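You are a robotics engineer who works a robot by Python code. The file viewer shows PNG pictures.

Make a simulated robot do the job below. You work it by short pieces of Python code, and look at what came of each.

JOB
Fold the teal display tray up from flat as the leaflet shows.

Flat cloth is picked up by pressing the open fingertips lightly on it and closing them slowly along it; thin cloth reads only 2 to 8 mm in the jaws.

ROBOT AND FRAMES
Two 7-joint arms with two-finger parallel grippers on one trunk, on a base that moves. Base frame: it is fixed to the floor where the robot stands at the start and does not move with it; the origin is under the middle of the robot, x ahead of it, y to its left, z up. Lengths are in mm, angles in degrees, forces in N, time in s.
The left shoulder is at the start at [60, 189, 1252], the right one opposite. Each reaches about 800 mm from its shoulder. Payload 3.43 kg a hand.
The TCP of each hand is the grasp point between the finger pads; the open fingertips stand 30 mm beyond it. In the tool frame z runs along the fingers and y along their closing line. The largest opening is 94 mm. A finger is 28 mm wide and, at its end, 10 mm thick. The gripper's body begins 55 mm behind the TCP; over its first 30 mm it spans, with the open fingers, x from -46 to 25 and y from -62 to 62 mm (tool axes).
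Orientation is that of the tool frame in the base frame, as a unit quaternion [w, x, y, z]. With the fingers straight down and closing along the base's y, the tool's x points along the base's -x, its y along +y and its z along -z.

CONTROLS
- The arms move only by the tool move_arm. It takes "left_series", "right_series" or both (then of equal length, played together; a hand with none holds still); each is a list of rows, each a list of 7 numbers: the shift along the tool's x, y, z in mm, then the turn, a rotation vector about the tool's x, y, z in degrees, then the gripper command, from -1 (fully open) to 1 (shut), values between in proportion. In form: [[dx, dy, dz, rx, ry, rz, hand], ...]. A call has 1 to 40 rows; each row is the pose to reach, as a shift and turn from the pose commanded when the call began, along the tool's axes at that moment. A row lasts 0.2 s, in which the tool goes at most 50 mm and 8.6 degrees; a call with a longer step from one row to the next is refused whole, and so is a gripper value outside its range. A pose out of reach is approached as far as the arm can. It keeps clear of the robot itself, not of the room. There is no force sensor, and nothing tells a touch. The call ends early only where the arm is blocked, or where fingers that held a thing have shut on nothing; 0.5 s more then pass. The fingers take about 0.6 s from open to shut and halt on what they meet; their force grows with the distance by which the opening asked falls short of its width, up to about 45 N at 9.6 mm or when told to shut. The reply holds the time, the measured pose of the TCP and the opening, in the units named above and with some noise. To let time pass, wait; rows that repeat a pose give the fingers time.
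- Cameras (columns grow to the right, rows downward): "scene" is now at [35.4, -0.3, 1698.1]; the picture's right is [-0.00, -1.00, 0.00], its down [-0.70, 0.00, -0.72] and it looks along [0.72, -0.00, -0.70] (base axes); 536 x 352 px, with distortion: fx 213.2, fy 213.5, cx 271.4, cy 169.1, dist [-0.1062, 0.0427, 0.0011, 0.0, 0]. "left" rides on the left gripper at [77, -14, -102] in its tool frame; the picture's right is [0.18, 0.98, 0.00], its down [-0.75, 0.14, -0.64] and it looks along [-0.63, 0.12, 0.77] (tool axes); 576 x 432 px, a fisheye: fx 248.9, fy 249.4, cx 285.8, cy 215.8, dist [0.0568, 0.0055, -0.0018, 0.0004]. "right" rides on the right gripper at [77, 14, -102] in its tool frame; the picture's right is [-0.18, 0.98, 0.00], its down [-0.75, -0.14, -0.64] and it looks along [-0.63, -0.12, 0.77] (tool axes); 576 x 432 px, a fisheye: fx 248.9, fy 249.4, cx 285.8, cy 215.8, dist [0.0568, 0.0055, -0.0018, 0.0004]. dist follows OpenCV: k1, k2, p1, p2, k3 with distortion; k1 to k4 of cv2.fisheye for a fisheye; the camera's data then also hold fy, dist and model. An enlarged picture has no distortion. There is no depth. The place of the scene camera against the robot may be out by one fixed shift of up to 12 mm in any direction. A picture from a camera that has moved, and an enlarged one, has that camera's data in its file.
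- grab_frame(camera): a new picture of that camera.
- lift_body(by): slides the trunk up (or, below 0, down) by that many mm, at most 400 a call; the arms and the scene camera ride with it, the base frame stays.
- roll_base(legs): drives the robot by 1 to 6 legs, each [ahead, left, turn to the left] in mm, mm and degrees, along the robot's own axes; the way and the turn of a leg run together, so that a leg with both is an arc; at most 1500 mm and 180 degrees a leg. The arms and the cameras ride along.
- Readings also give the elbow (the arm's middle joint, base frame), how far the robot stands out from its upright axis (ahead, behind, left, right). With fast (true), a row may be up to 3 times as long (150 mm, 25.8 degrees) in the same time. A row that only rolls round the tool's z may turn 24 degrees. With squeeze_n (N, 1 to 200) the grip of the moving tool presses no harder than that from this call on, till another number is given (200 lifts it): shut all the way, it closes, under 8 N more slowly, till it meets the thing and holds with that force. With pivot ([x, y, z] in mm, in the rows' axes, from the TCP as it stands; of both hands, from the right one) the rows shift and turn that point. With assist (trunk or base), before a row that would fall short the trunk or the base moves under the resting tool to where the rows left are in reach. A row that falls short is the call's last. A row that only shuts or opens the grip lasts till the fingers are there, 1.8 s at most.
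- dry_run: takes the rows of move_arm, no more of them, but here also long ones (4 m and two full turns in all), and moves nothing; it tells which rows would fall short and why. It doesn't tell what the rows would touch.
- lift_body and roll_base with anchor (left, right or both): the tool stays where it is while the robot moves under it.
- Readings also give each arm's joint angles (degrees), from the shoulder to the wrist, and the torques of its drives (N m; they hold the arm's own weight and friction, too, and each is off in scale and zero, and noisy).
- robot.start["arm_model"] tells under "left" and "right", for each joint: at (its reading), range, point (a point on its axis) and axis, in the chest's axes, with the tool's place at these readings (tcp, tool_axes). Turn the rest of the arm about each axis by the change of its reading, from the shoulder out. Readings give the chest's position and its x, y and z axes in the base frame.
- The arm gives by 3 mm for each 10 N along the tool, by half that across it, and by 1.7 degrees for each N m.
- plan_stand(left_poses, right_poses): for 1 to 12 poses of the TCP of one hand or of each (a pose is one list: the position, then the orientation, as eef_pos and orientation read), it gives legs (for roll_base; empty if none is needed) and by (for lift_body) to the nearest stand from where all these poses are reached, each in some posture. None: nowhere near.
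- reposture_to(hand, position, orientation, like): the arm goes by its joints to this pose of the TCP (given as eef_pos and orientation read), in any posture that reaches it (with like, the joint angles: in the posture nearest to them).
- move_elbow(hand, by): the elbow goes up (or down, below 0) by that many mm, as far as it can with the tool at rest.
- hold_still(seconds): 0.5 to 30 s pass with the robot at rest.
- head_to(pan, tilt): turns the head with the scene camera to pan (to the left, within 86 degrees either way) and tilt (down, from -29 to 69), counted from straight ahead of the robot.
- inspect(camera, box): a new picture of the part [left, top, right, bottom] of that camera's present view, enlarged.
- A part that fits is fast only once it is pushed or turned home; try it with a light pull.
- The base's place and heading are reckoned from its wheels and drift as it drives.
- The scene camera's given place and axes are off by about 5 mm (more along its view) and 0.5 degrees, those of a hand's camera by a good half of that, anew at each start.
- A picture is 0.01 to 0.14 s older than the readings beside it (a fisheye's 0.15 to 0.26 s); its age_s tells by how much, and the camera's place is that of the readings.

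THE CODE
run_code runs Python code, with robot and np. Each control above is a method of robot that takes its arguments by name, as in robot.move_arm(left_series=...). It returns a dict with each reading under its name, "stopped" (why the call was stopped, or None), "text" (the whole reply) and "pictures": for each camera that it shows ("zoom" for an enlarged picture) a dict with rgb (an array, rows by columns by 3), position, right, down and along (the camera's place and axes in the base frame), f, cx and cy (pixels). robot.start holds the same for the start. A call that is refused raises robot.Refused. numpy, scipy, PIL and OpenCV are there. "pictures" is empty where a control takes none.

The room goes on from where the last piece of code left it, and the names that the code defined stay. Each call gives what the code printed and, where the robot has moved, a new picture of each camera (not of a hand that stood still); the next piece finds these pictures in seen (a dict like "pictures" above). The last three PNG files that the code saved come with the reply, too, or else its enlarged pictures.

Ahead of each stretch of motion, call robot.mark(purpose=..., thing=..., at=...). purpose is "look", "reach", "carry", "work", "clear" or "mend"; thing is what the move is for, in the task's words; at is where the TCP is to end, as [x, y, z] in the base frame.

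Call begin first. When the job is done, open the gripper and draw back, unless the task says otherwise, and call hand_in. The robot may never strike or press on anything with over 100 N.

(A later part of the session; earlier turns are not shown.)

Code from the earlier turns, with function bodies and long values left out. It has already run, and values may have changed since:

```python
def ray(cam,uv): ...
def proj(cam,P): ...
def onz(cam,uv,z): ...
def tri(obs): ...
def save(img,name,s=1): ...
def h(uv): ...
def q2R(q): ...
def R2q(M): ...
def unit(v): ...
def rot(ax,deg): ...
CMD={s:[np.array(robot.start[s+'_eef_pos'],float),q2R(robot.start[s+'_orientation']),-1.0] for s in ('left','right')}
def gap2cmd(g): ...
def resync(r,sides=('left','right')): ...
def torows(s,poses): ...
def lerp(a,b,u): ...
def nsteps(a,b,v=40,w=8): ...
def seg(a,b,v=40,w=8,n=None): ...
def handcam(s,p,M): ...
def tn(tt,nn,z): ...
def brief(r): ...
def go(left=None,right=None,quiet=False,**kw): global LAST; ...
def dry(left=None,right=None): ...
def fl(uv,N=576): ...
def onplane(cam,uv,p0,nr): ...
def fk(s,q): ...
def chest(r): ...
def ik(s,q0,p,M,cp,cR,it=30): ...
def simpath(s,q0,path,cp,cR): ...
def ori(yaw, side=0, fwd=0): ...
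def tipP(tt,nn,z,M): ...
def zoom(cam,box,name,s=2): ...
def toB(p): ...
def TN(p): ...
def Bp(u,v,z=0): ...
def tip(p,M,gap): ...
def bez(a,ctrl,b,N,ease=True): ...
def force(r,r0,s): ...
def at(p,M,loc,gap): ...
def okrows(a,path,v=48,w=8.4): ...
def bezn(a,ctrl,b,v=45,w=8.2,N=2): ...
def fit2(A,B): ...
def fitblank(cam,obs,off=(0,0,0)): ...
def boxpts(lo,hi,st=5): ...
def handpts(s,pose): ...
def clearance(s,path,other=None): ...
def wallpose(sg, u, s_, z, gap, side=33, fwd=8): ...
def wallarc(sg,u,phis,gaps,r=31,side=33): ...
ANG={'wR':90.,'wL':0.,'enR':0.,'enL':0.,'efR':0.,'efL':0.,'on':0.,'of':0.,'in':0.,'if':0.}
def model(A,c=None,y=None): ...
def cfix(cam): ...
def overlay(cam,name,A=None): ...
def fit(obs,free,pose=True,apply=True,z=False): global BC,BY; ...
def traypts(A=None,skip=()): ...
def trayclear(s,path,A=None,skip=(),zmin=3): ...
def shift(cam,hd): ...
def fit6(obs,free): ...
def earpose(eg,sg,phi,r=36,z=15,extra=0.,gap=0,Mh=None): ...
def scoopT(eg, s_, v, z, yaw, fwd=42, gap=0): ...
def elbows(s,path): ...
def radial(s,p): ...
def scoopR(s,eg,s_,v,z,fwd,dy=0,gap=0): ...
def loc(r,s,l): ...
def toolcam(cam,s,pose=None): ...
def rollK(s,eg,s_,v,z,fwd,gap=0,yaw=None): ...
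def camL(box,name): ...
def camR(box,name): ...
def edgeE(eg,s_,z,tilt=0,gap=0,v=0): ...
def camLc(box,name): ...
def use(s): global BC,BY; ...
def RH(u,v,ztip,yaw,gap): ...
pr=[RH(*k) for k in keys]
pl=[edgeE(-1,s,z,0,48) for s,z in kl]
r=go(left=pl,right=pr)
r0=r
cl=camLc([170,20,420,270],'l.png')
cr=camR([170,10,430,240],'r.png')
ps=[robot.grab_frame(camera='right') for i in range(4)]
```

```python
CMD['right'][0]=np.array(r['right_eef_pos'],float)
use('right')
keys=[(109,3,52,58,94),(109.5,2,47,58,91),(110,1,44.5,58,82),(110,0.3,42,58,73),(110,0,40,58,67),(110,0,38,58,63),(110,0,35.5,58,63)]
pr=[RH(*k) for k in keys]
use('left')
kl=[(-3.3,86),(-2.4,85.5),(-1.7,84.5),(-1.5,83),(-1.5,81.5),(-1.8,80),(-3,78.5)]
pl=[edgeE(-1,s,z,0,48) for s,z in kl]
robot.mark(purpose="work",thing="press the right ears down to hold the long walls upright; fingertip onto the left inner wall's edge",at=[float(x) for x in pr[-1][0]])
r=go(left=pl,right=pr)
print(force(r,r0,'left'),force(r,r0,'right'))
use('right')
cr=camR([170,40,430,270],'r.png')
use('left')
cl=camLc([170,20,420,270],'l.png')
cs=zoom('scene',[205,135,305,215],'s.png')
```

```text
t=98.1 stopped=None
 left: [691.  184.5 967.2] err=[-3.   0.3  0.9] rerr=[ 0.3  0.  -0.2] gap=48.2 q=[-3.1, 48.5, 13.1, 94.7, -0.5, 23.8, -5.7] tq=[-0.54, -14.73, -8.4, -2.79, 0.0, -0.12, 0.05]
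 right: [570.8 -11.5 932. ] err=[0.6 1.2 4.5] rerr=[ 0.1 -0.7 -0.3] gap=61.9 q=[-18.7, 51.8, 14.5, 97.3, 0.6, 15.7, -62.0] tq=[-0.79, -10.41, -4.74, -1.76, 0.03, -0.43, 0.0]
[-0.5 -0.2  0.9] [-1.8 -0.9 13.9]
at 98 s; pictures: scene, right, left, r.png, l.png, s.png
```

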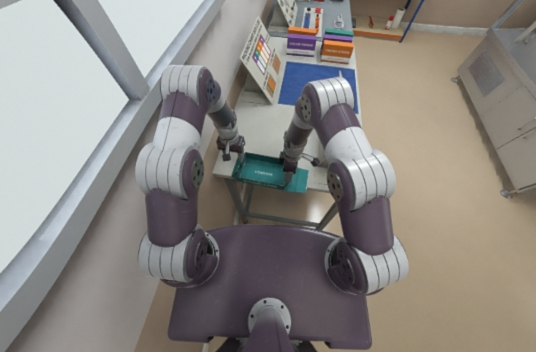

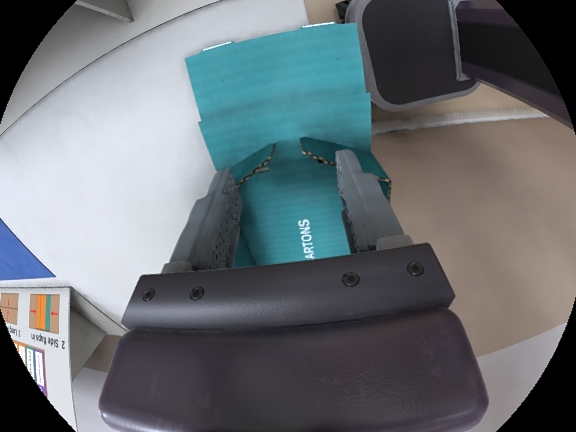

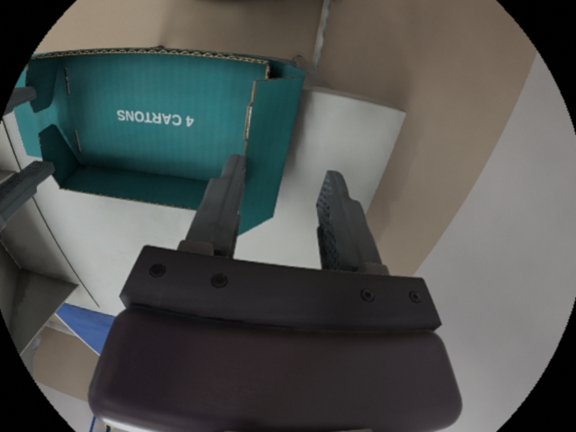

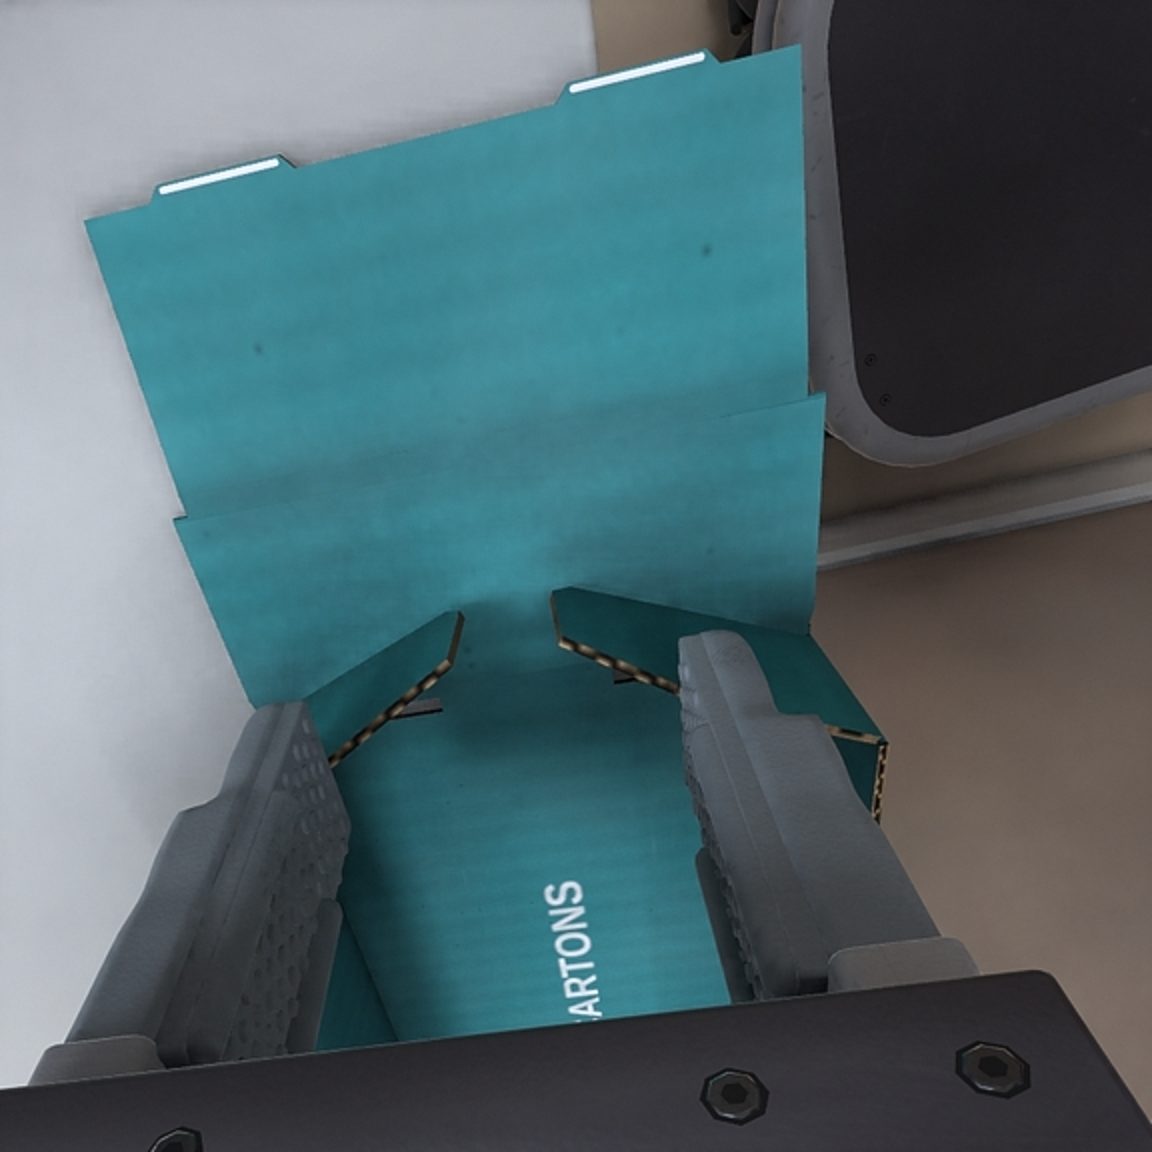

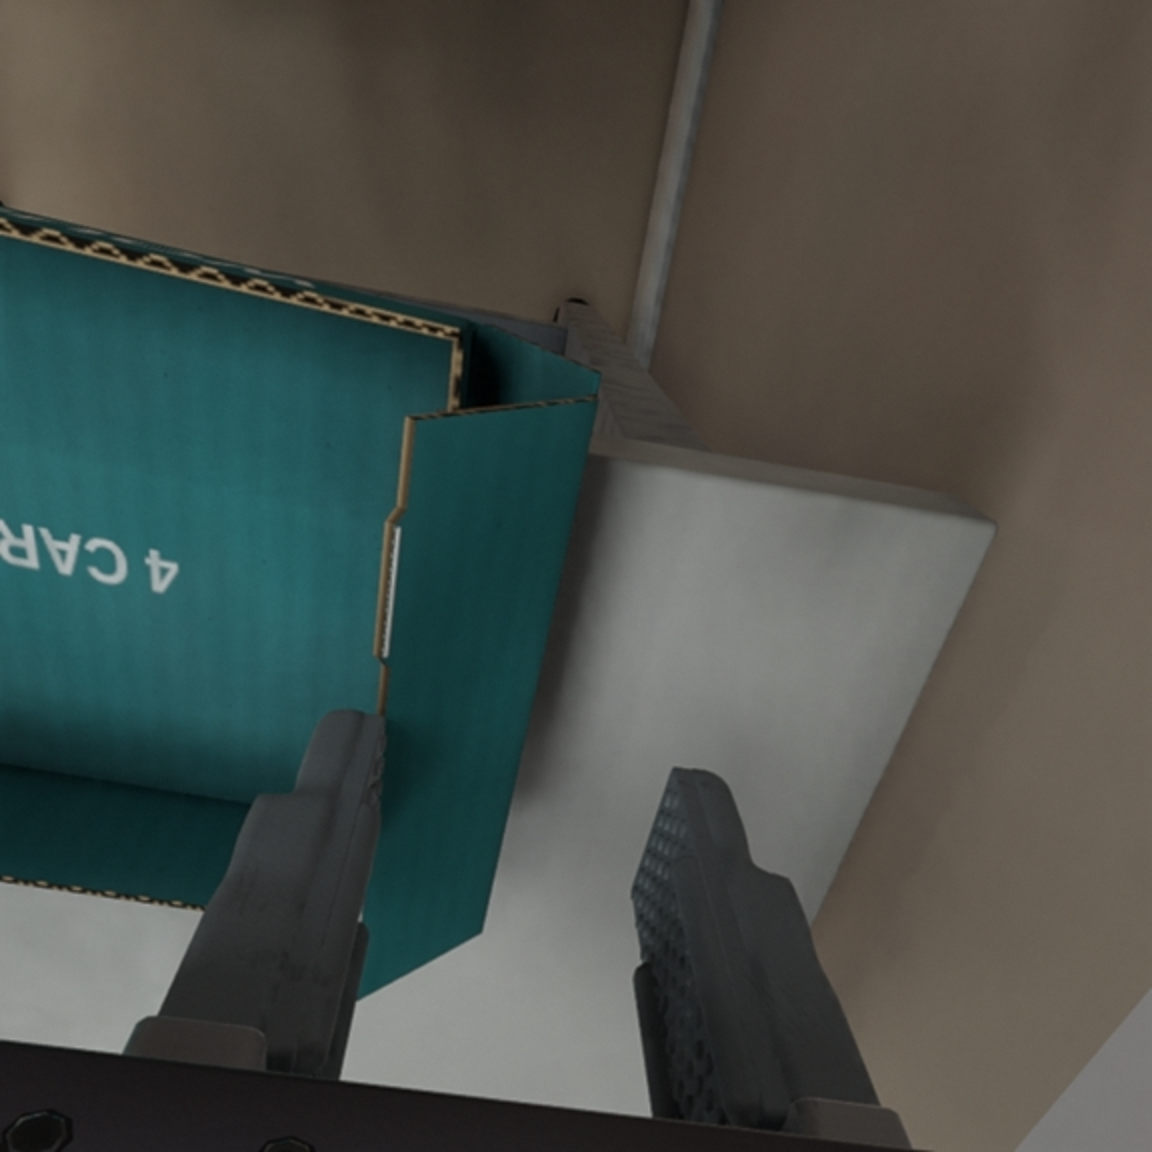

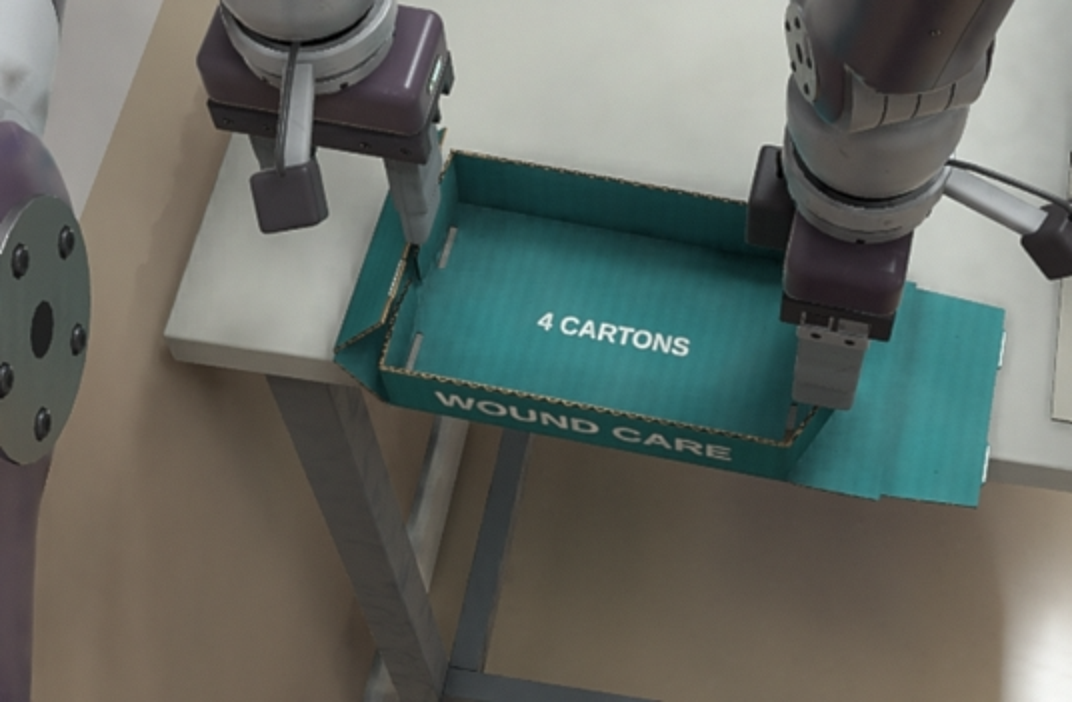

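```python
use('left')
ANG.update(wR=89,wL=89)
obs=[(cl,{'nRo1':(600,374),'nRi1':(595,398),'nRi2':(408,418),'nRt0':(400,509),'nRt3':(383,666),'nLi1':(482,932),'nRw':(460,334)})]
fit(obs,['on','in','wR'],pose=False,apply=True)
P=model(ANG)[0]
for k in ['nRo1','nRi1','nRi2']:
    b=toB(P[k]); print(k, 's',round(-b[0]-100.4,1),'z',round(b[2],1))
cl2=camLc([215,130,295,210],'l2.png')
cs2=zoom('scene',[230,150,260,175],'s2.png')
overlay(cl,'lo.png')
```

```text
centre [506.  385.2 857.8] yaw -121.4 {'on': np.float64(59.1), 'in': np.float64(70.0), 'wR': np.float64(88.8)} res [0.6 1.  0.1 0.3 0.4 0.6 1.4]
nRo1 s 23.0 z 37.7
nRi1 s 22.7 z 41.7
nRi2 s -4.4 z 75.1
at 98 s; pictures: l2.png, s2.png, lo.png
```

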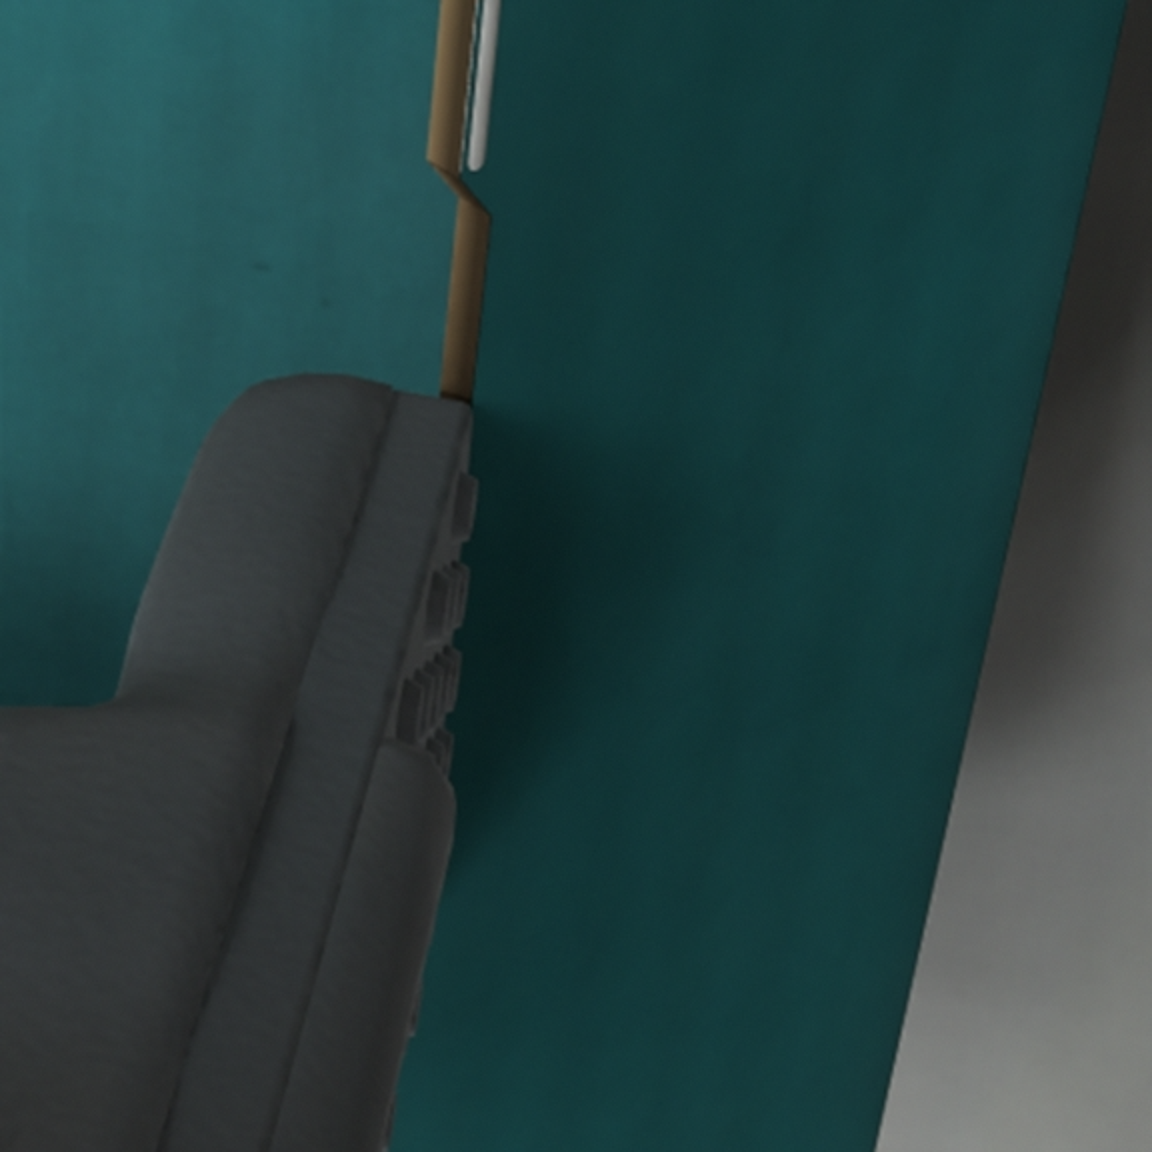

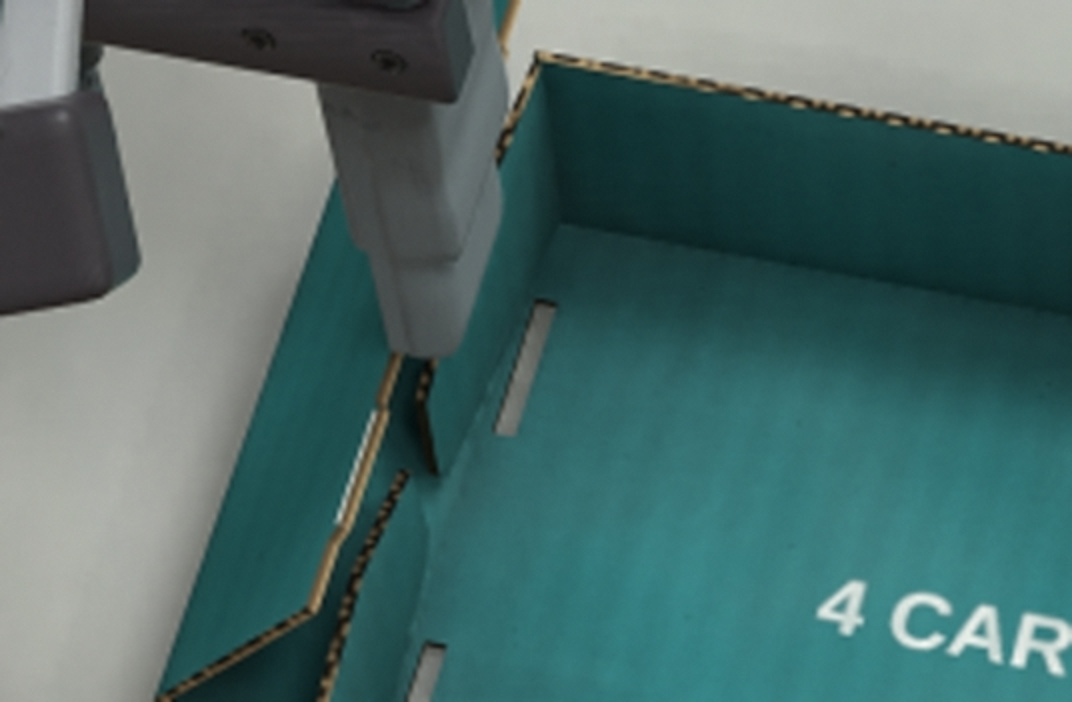

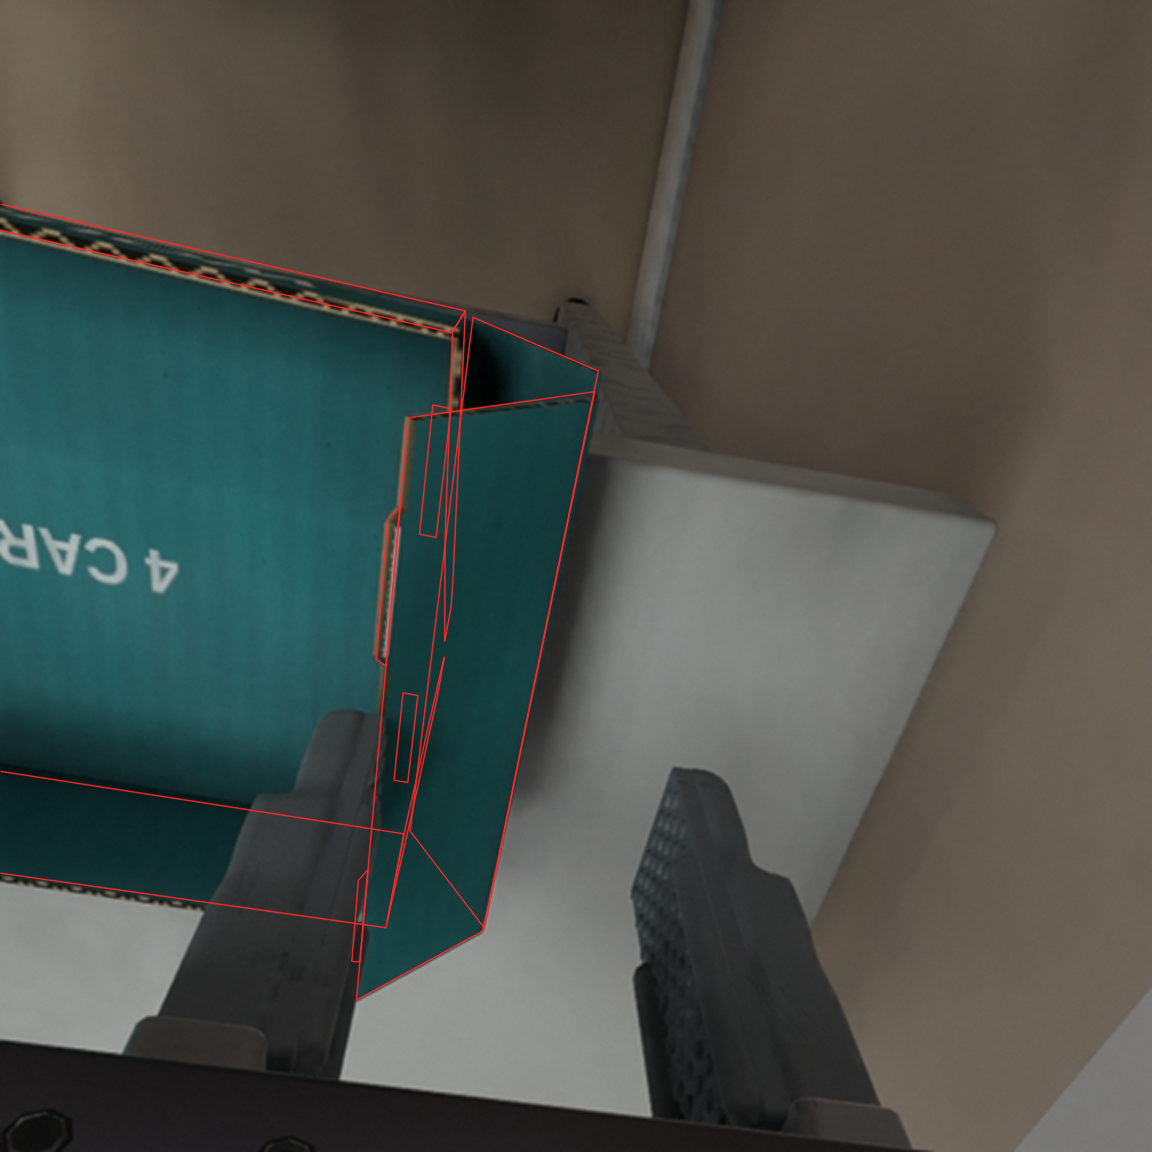

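```python
use('left')
x=edgeE(-1,-3,78.5,10,48); print(toB(x[0]), toB(x[0]+100*x[1][:,2]))
def chain(th,ph,rr=43):
    a=np.radians(th); b=np.radians(ph); m=(a+b)/2
    k=np.array([44.8*np.cos(a),-0.8+44.8*np.sin(a)]); k2=k+4.1*np.array([np.cos(m),np.sin(m)])
    return k,k2,k2+rr*np.array([np.cos(b),np.sin(b)])
kl=[(60,134,4),(61.5,140,8),(63,146,10),(65,152,10)]
pl=[]
for th,ph,tl in kl:
    e=chain(th,ph)[2]+[1.4,3.2]; print(e); pl.append(edgeE(-1,e[0],e[1],tl,48))
assert toB(x[0]+100*x[1][:,2])[0]>toB(x[0])[0]
robot.mark(purpose="work",thing="roll the left inner wall over the ears",at=[float(x) for x in pl[-1][0]])
r=go(left=pl)
print(force(r,r0,'left'),force(r,r0,'right'))
cl2=camLc([215,130,295,210],'l2.png')
cl=camLc([170,20,420,270],'l.png')
cs=zoom('scene',[205,135,305,215],'s.png')
```

```text
[-126.2    0.   103.9] [-108.9    0.     5.4]
[-6.6 76.2]
[-10.9  73.4]
[-14.9  70.3]
[-18.9  67.1]
t=99.3 stopped=None
 left: [685.5 174.7 951.8] err=[-2.8 -0.   1.5] rerr=[ 0.2  0.1 -0.2] gap=48.2 q=[0.2, 51.0, 14.6, 91.8, 22.4, 26.1, -29.9] tq=[-0.63, -15.35, -8.38, -2.58, 0.14, 0.01, 0.01]
 right: [570.7 -11.8 931.9] err=[0.5 0.9 4.4] rerr=[ 0.1 -0.7 -0.3] gap=62.3 q=[-18.7, 51.7, 14.5, 97.3, 0.5, 15.6, -61.8] tq=[-1.01, -10.48, -5.04, -2.4, 0.12, -0.48, -0.09]
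[0.2 0.6 0.1] [-2.4 -2.  13. ]
at 99 s; pictures: scene, left, l2.png, l.png, s.png
```

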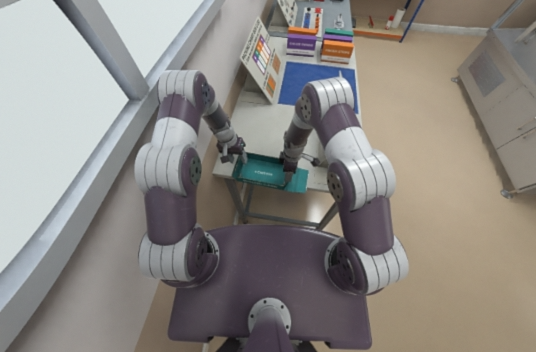

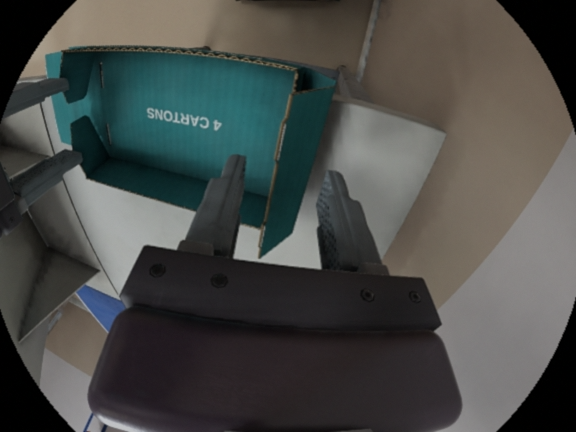

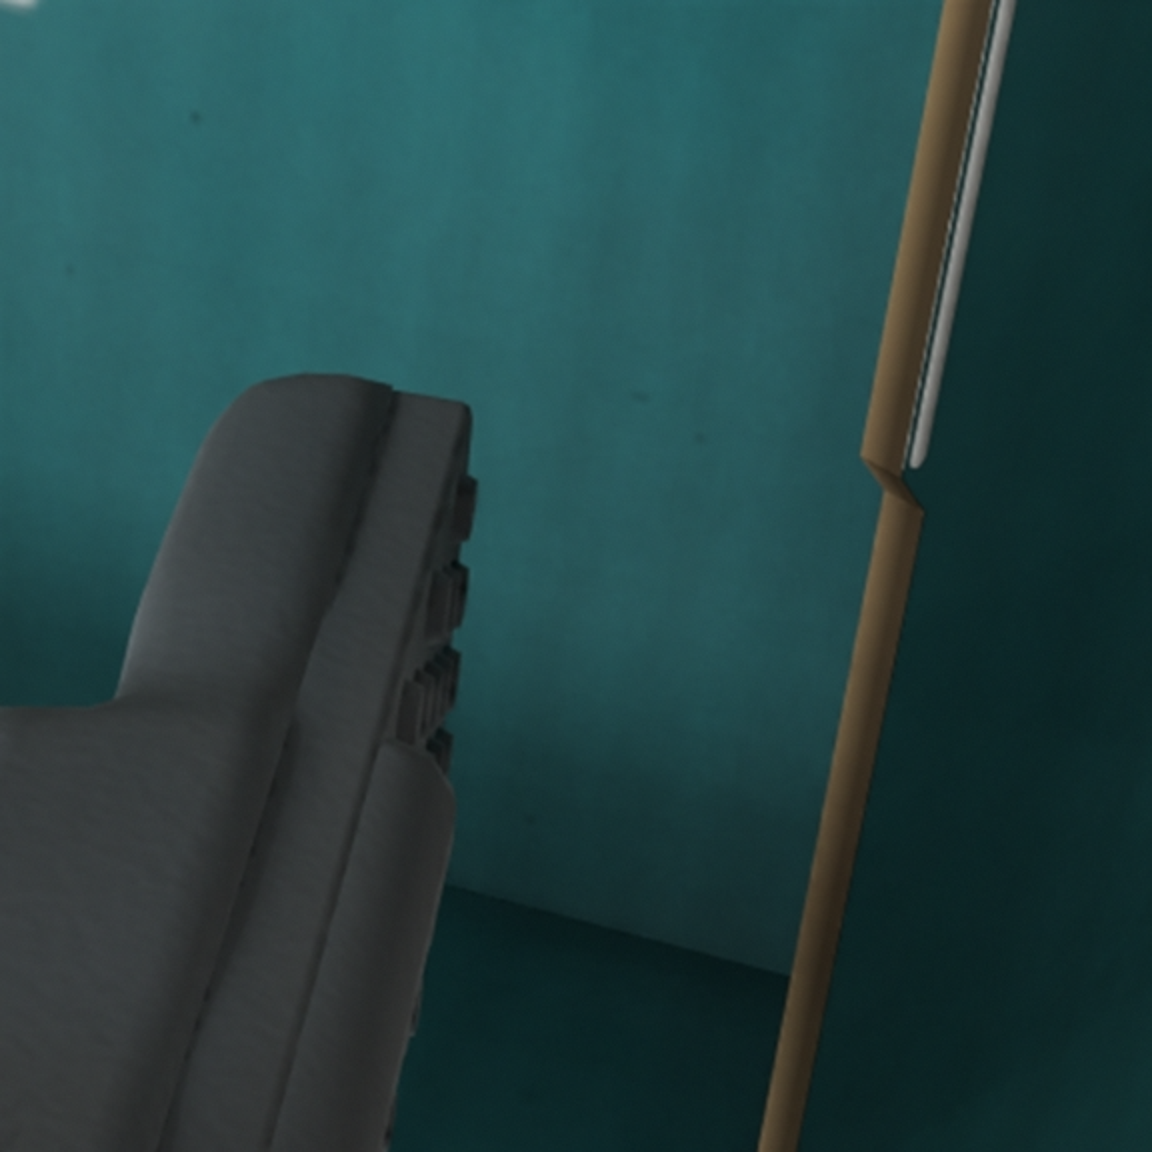

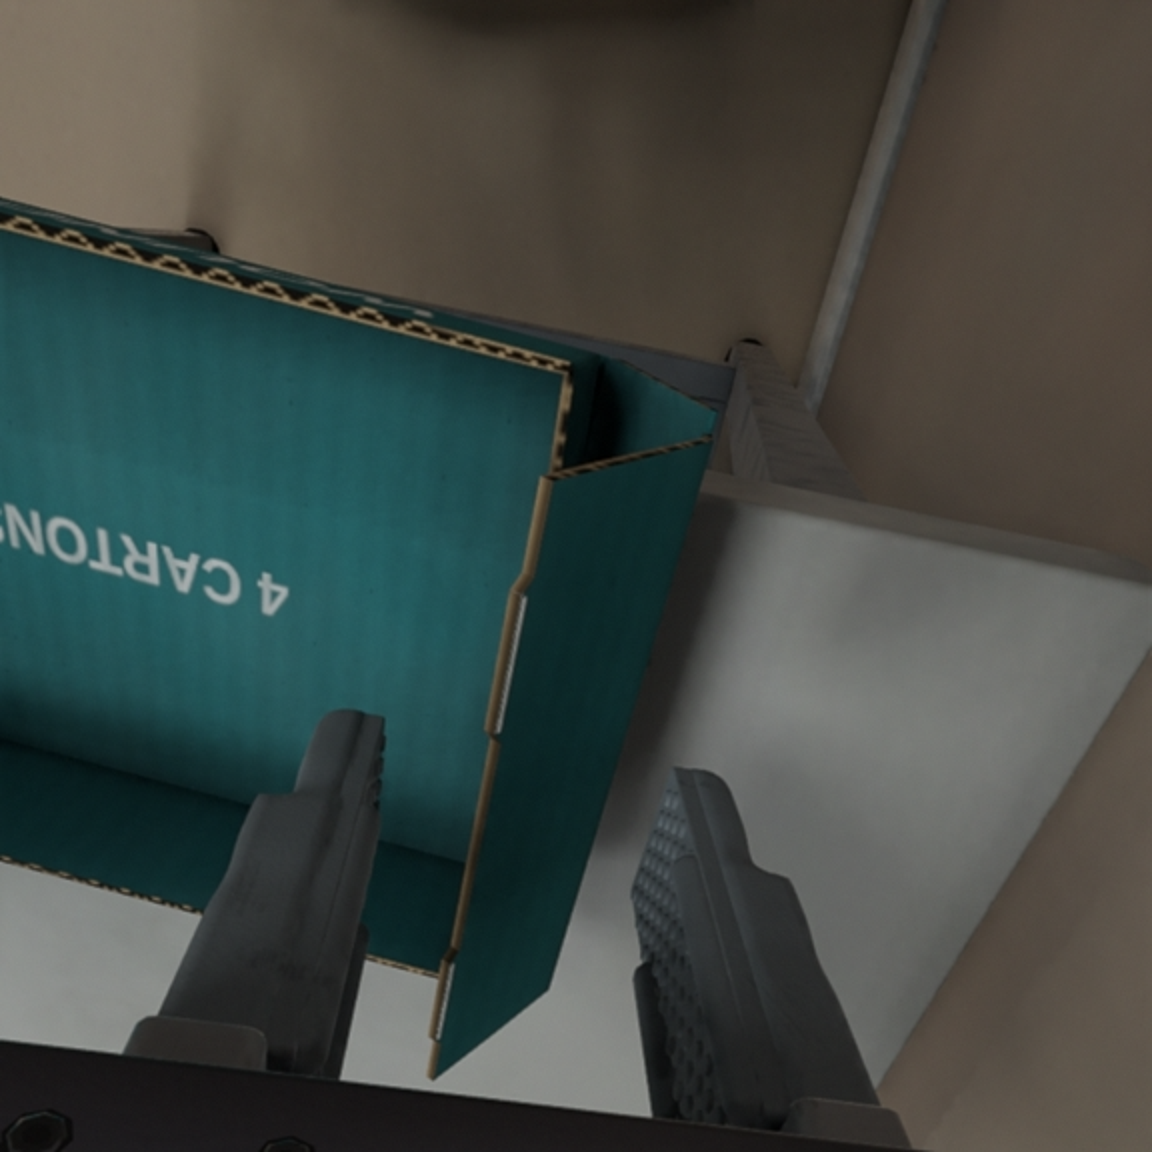

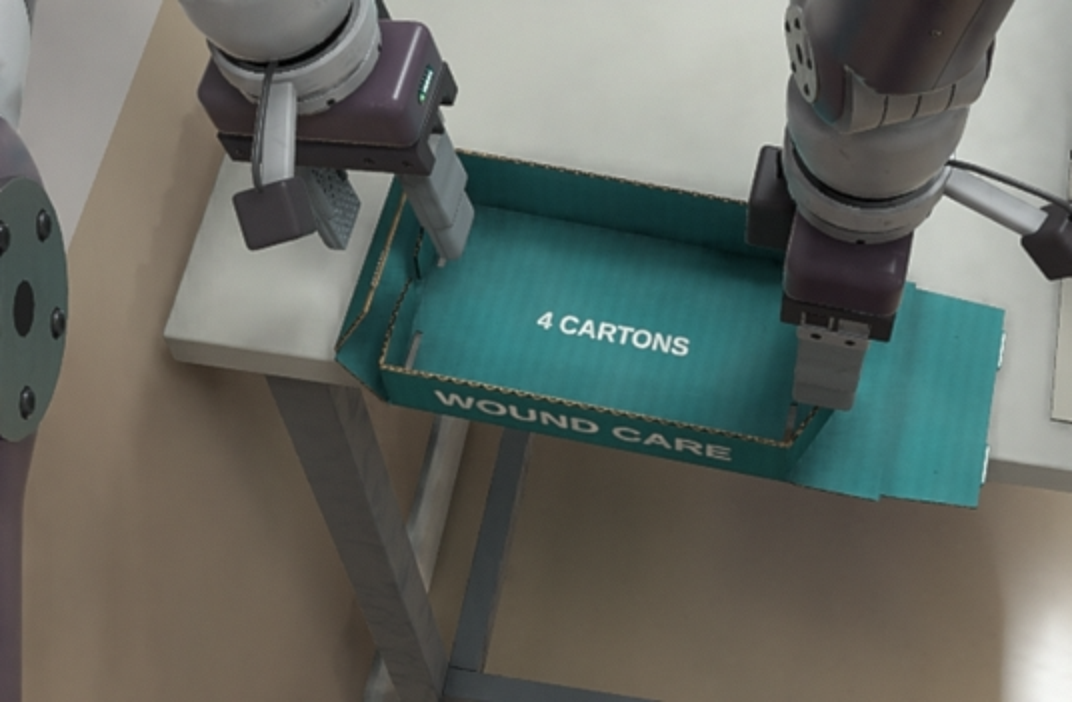

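```python
obs=[(cl,{'nRo1':(716,410),'nRi1':(711,437),'nRi2':(546,478),'nRt0':(527,576),'nRt3':(493,743),'nLi1':(549,989),'nLi2':(432,1078),'nRw':(569,369)})]
fit(obs,['on','in','wR'],pose=False,apply=True)
print(chain(ANG['on'],ANG['on']+ANG['in']))
def face(th,ph,rr):
    b=np.radians(ph); return chain(th,ph,rr)[2]+0.8*np.array([np.sin(b),-np.cos(b)])
for st in [(61,118),(70,130),(80,142),(86,155),(88,168),(89,180)]:
    print(st, face(*st,35)+[9.5,2.4])
```

```text
centre [506.  385.2 857.8] yaw -121.4 {'on': np.float64(63.0), 'in': np.float64(54.7), 'wR': np.float64(88.5)} res [0.8 0.4 0.8 0.6 0.4 1.5 1.3 1.5]
(array([20.4, 39.1]), array([20.3, 43.2]), array([ 0.4, 81.3]))
(61, 118) [15.5 76.2]
(70, 130) [ 2.2 75.1]
(80, 142) [-11.3  71.7]
(86, 155) [-20.8  65.3]
(88, 168) [-25.5  57.7]
(89, 180) [-27.6  50.1]
at 99 s; pictures: none, as the robot has not moved
```

```python
kl=[(-18,76),(-13,86),(-4,91),(7,91),(15,87),(17,81),(13,76.5),(2.2,74.5),(-11,71),(-19,66)]
pl=[edgeE(-1,s,z,10,48) for s,z in kl]
robot.mark(purpose="mend",thing="left inner wall: fingertip back onto its face, push it inward",at=[float(x) for x in pl[-1][0]])
r=go(left=pl)
print(force(r,r0,'left'),force(r,r0,'right'))
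cl=camLc([170,20,420,270],'l.png')
cs=zoom('scene',[205,135,305,215],'s.png')
```

```text
t=101.7 stopped=None
 left: [686.3 175.6 951.9] err=[-1.9  0.9  2.7] rerr=[ 0.2 -0.  -0.2] gap=48.2 q=[0.2, 50.8, 15.2, 91.4, 22.2, 26.1, -29.8] tq=[-0.56, -15.57, -8.37, -2.57, 0.18, 0.06, 0.0]
 right: [571.  -11.5 932. ] err=[0.8 1.2 4.5] rerr=[ 0.1 -0.7 -0.3] gap=62.3 q=[-18.7, 51.7, 14.5, 97.3, 0.6, 15.6, -62.0] tq=[-0.65, -10.3, -4.77, -1.86, 0.07, -0.44, -0.09]
[ 0.4  0.9 -0.3] [-2.  -1.2 14. ]
at 102 s; pictures: scene, l.png, s.png
```

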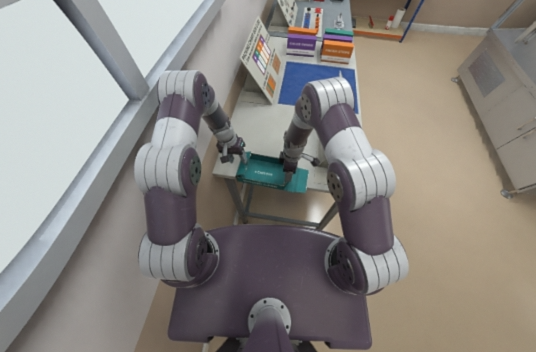

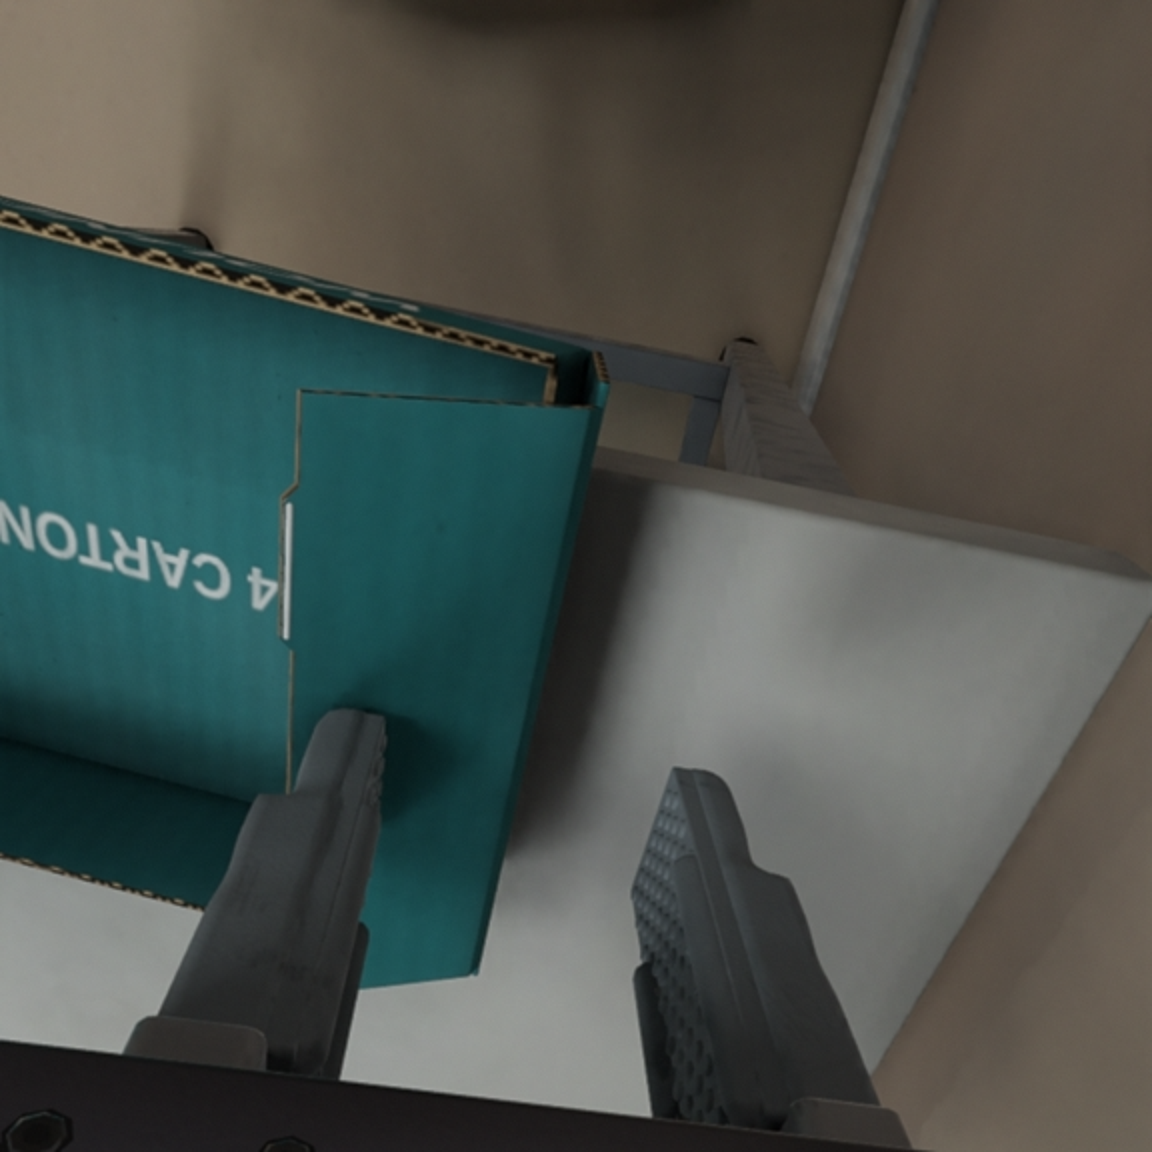

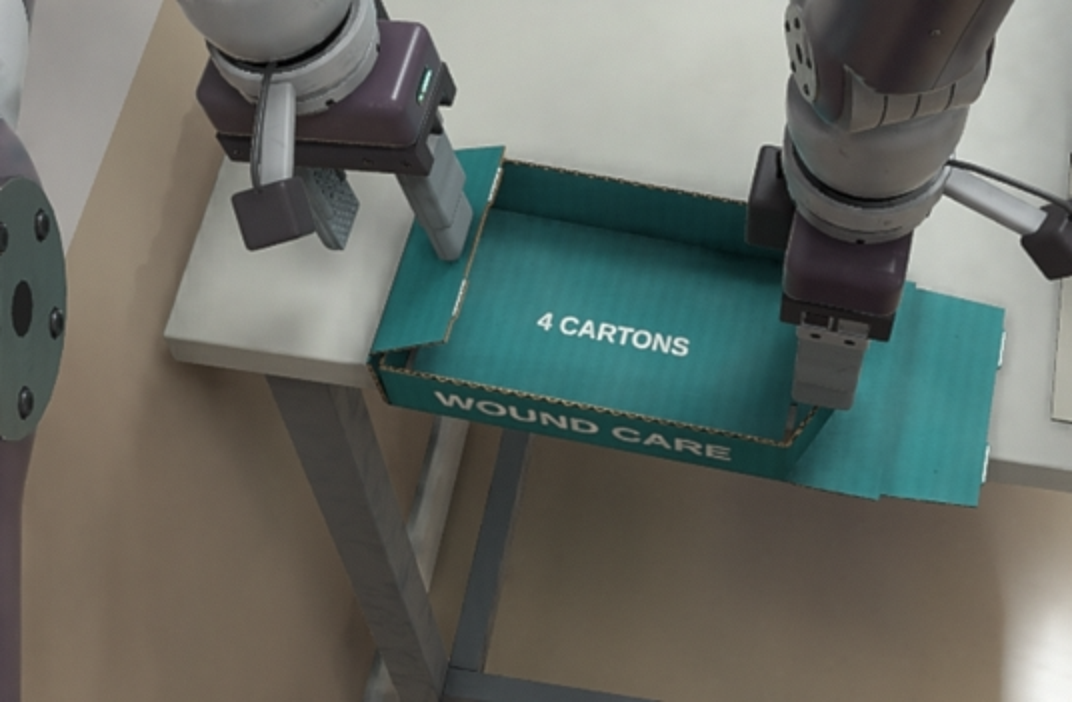

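```python
obs=[(cl,{'nRo1':(604,384),'nRi1':(590,406),'nRi2':(300,391),'nRt0':(297,484),'nRt3':(291,651),'nLi1':(474,974),'nRw':(552,359)})]
fit(obs,['on','in','wR'],pose=False,apply=True)
k,k2,e=chain(ANG['on'],ANG['on']+ANG['in']); print(k,k2,e, 'r pad',np.linalg.norm(np.array([-19.8,63.1])-k2))
def rollpose(eg,th,ph,rr,tl,so,off=(0.8,2.9),v=0):
    c=face(th,ph,rr); gap=min(48,(so-c[0])/np.cos(np.radians(tl)))
    return edgeE(eg,c[0]+off[0],c[1]+off[1],tl,gap,v),c,gap
pl=[]
for st in [(85,166,30,8,18),(87,178,29,5,13),(88,191,28,2,9),(88.5,204,27,0,6.5),(89,217,26,0,5)]:
    x,c,g=rollpose(-1,*st); print(st,c,g); pl.append(x)
robot.mark(purpose="work",thing="roll the left inner wall over the ears",at=[float(x) for x in pl[-1][0]])
r=go(left=pl)
print(force(r,r0,'left'),force(r,r0,'right'))
cl=camLc([170,20,420,270],'l.png')
cs=zoom('scene',[205,135,305,215],'s.png')
```

```text
centre [506.  385.2 857.8] yaw -121.4 {'on': np.float64(84.5), 'in': np.float64(68.2), 'wR': np.float64(87.4)} res [1.9 1.2 1.5 1.3 0.8 3.8 4.1]
[ 4.3 43.8] [ 2.3 47.4] [-35.9  67.1] r pad 27.14817759399821
(85, 166, 30, 8, 18) [-27.4  55.2] 45.83772874026271
(87, 178, 29, 5, 13) [-29.4  48.8] 42.541566903449926
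(88, 191, 28, 2, 9) [-29.2  42.1] 38.21565528417057
(88.5, 204, 27, 0, 6.5) [-27.2  36. ] 33.727414797058586
(89, 217, 26, 0, 5) [-24.1  30.8] 29.117234220533255
t=102.9 stopped=None
 left: [676. 159. 925.] err=[-2.5  0.2  3.5] rerr=[ 0.   0.1 -0. ] gap=28.9 q=[-7.1, 54.4, 14.7, 91.6, 0.1, 19.4, -2.1] tq=[0.01, -14.51, -7.3, -1.68, 0.0, 0.13, -0.01]
 right: [571.  -11.6 932. ] err=[0.8 1.1 4.5] rerr=[ 0.2 -0.8 -0.3] gap=62.3 q=[-18.7, 51.7, 14.5, 97.3, 0.7, 15.6, -62.0] tq=[-0.47, -10.74, -4.98, -1.53, -0.02, -0.35, -0.02]
[ 0.4 -1.1  2.4] [-1.4 -0.1 12.9]
at 103 s; pictures: scene, left, l.png, s.png
```

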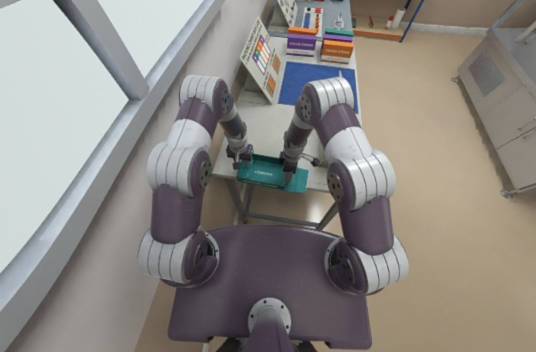

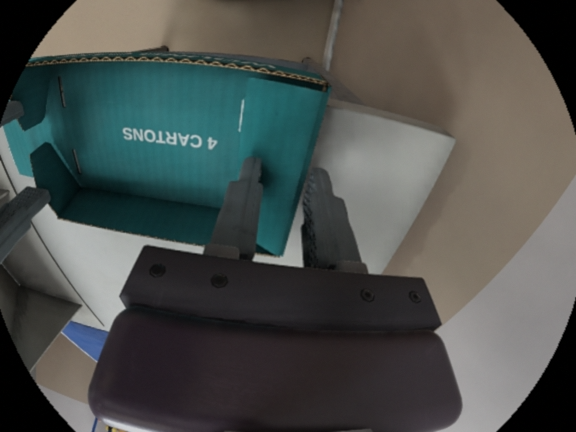

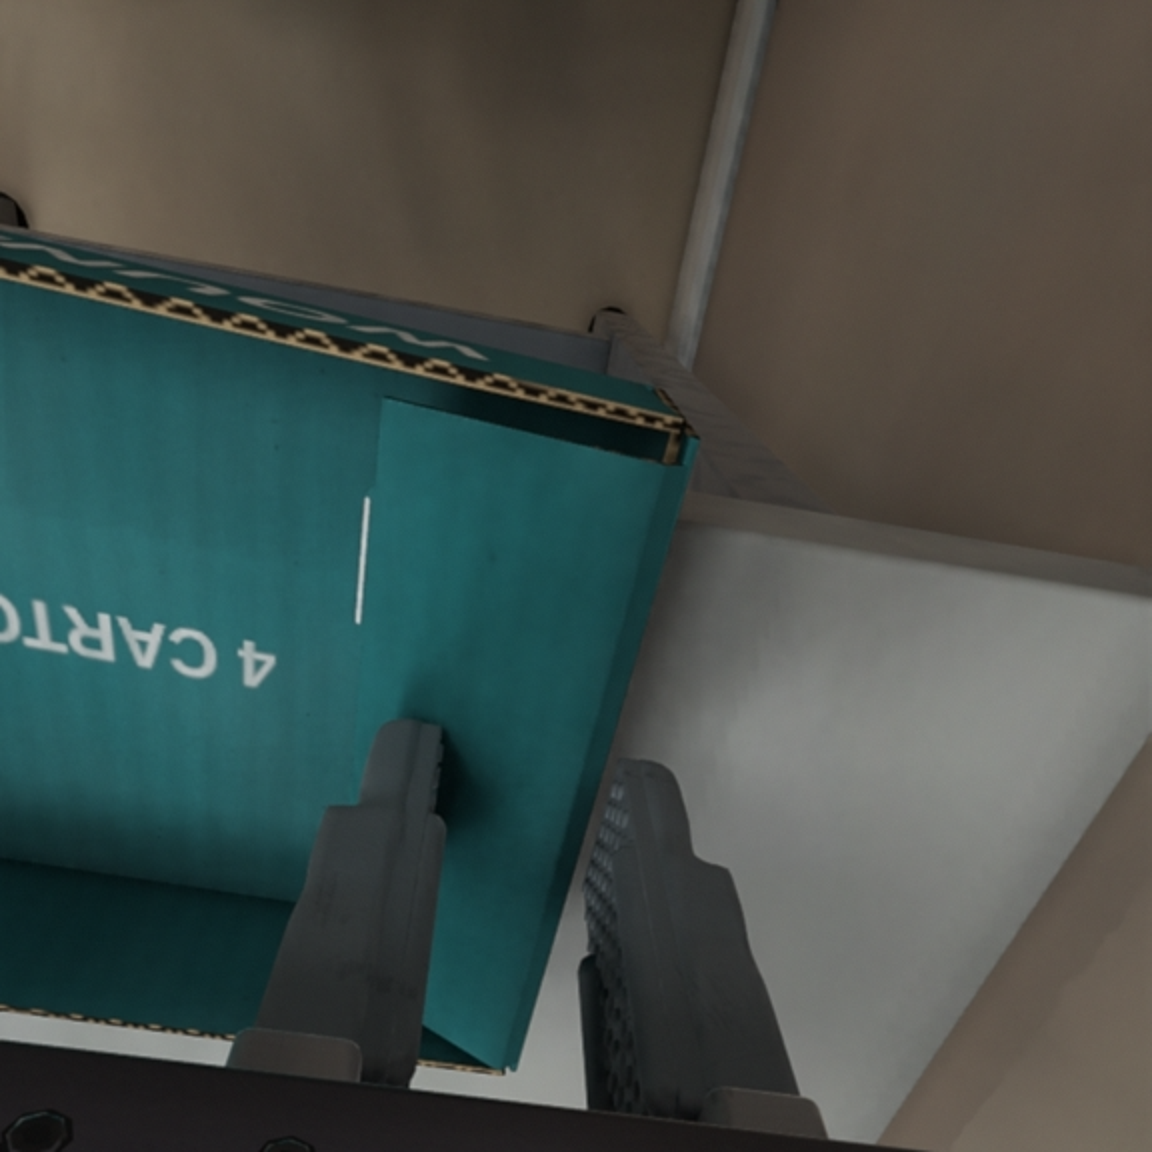

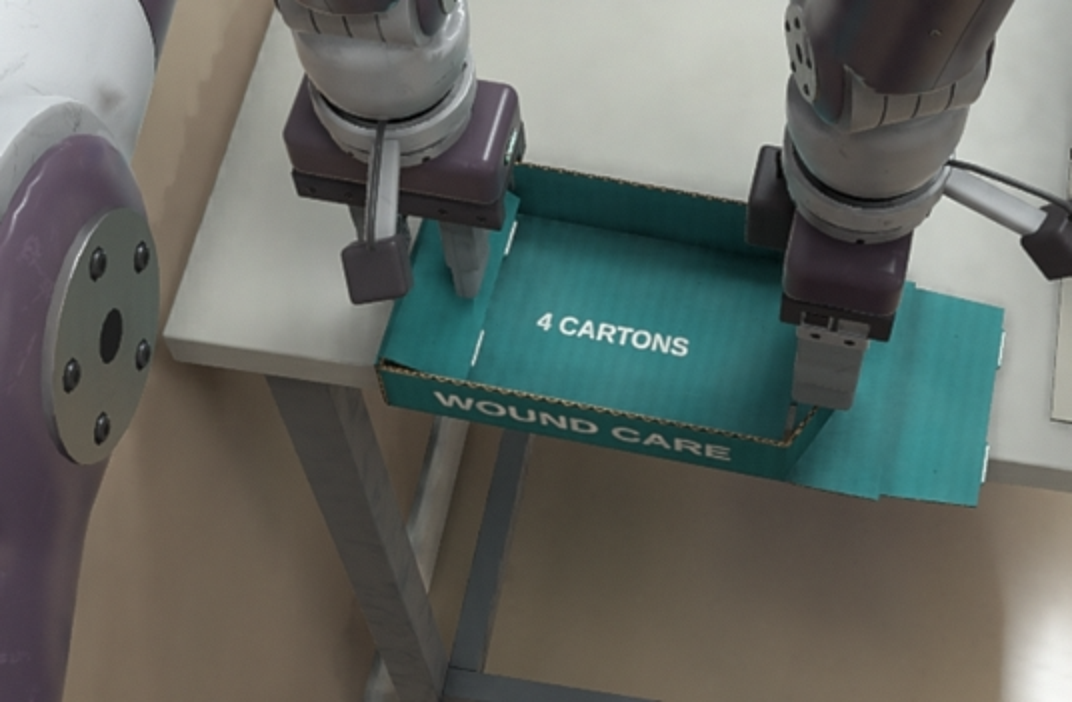

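```python
pl=[]
for st in [(89.5,230,25,0,3.8),(90,243,23.5,0,2.8),(90,256,22,0,1.8)]:
    x,c,g=rollpose(-1,*st); print(st,c,g); pl.append(x)
def pinchE(eg,sc,z,gap,tl=0,v=0): return edgeE(eg,sc-gap/2,z,tl,gap,v)
pl+= [pinchE(-1,-1.8,26,7.5),pinchE(-1,-1.3,26,1.5),pinchE(-1,-1.3,25,1.5)]
robot.mark(purpose="work",thing="press the left inner wall out against the ears, tabs into the slots",at=[float(x) for x in pl[-1][0]])
r=go(left=pl)
print(r['text'][:300])
print(force(r,r0,'left'),force(r,r0,'right'))
cl=camLc([200,50,380,230],'l.png')
cs=zoom('scene',[205,135,305,215],'s.png')
cs2=zoom('scene',[230,155,265,185],'s2.png')
```

```text
(89.5, 230, 25, 0, 3.8) [-20.1  26.8] 23.9381614836137
(90, 243, 23.5, 0, 2.8) [-15.4  24.4] 18.168298636860516
(90, 256, 22, 0, 1.8) [-10.2  23.3] 11.967957505942906
t=104.7 stopped=None
 left: [679.9 165.6 914.3] err=[-2.5  0.4  1.5] rerr=[ 0.2  0.3 -0.3] gap=5.5 q=[-6.2, 55.8, 14.9, 90.5, -0.3, 19.1, -2.9] tq=[-0.25, -13.55, -7.75, -2.6, 0.25, -0.29, 0.25]
 right: [571.3 -11.8 931.9] err=[1.1 0.9 4.4] rerr=[ 0.2 -0.8 -0.3] gap=62.3 q=[-18.7, 51.9, 14.5, 97.2, 0.8, 15.7, -62.2] tq=[-1.06, -9.88, -4.49, -1.22, 0.09, -0.07, 0.03]
time_s: 104.7
left_eef_pos: [679.9, 165.6, 914.3]
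left_orientation: [-0.003, 0.273, 0.962, 0.001]
left_finger_gap: 5.5
left_joint angles: [-6.2, 55.8, 14.9, 90.5, -0.3, 19.1, -2.9]
left_joint torques: [-0.25, -13.55, -7.75, -2.6, 0.25, -0.29, 0.25]
left_elbow: [574.9, 222.4, 1366.3]
right_eef_pos: [
[-0.   2.2  4.6] [-0.4 -1.8 13.1]
at 105 s; pictures: scene, left, l.png, s.png, s2.png
```

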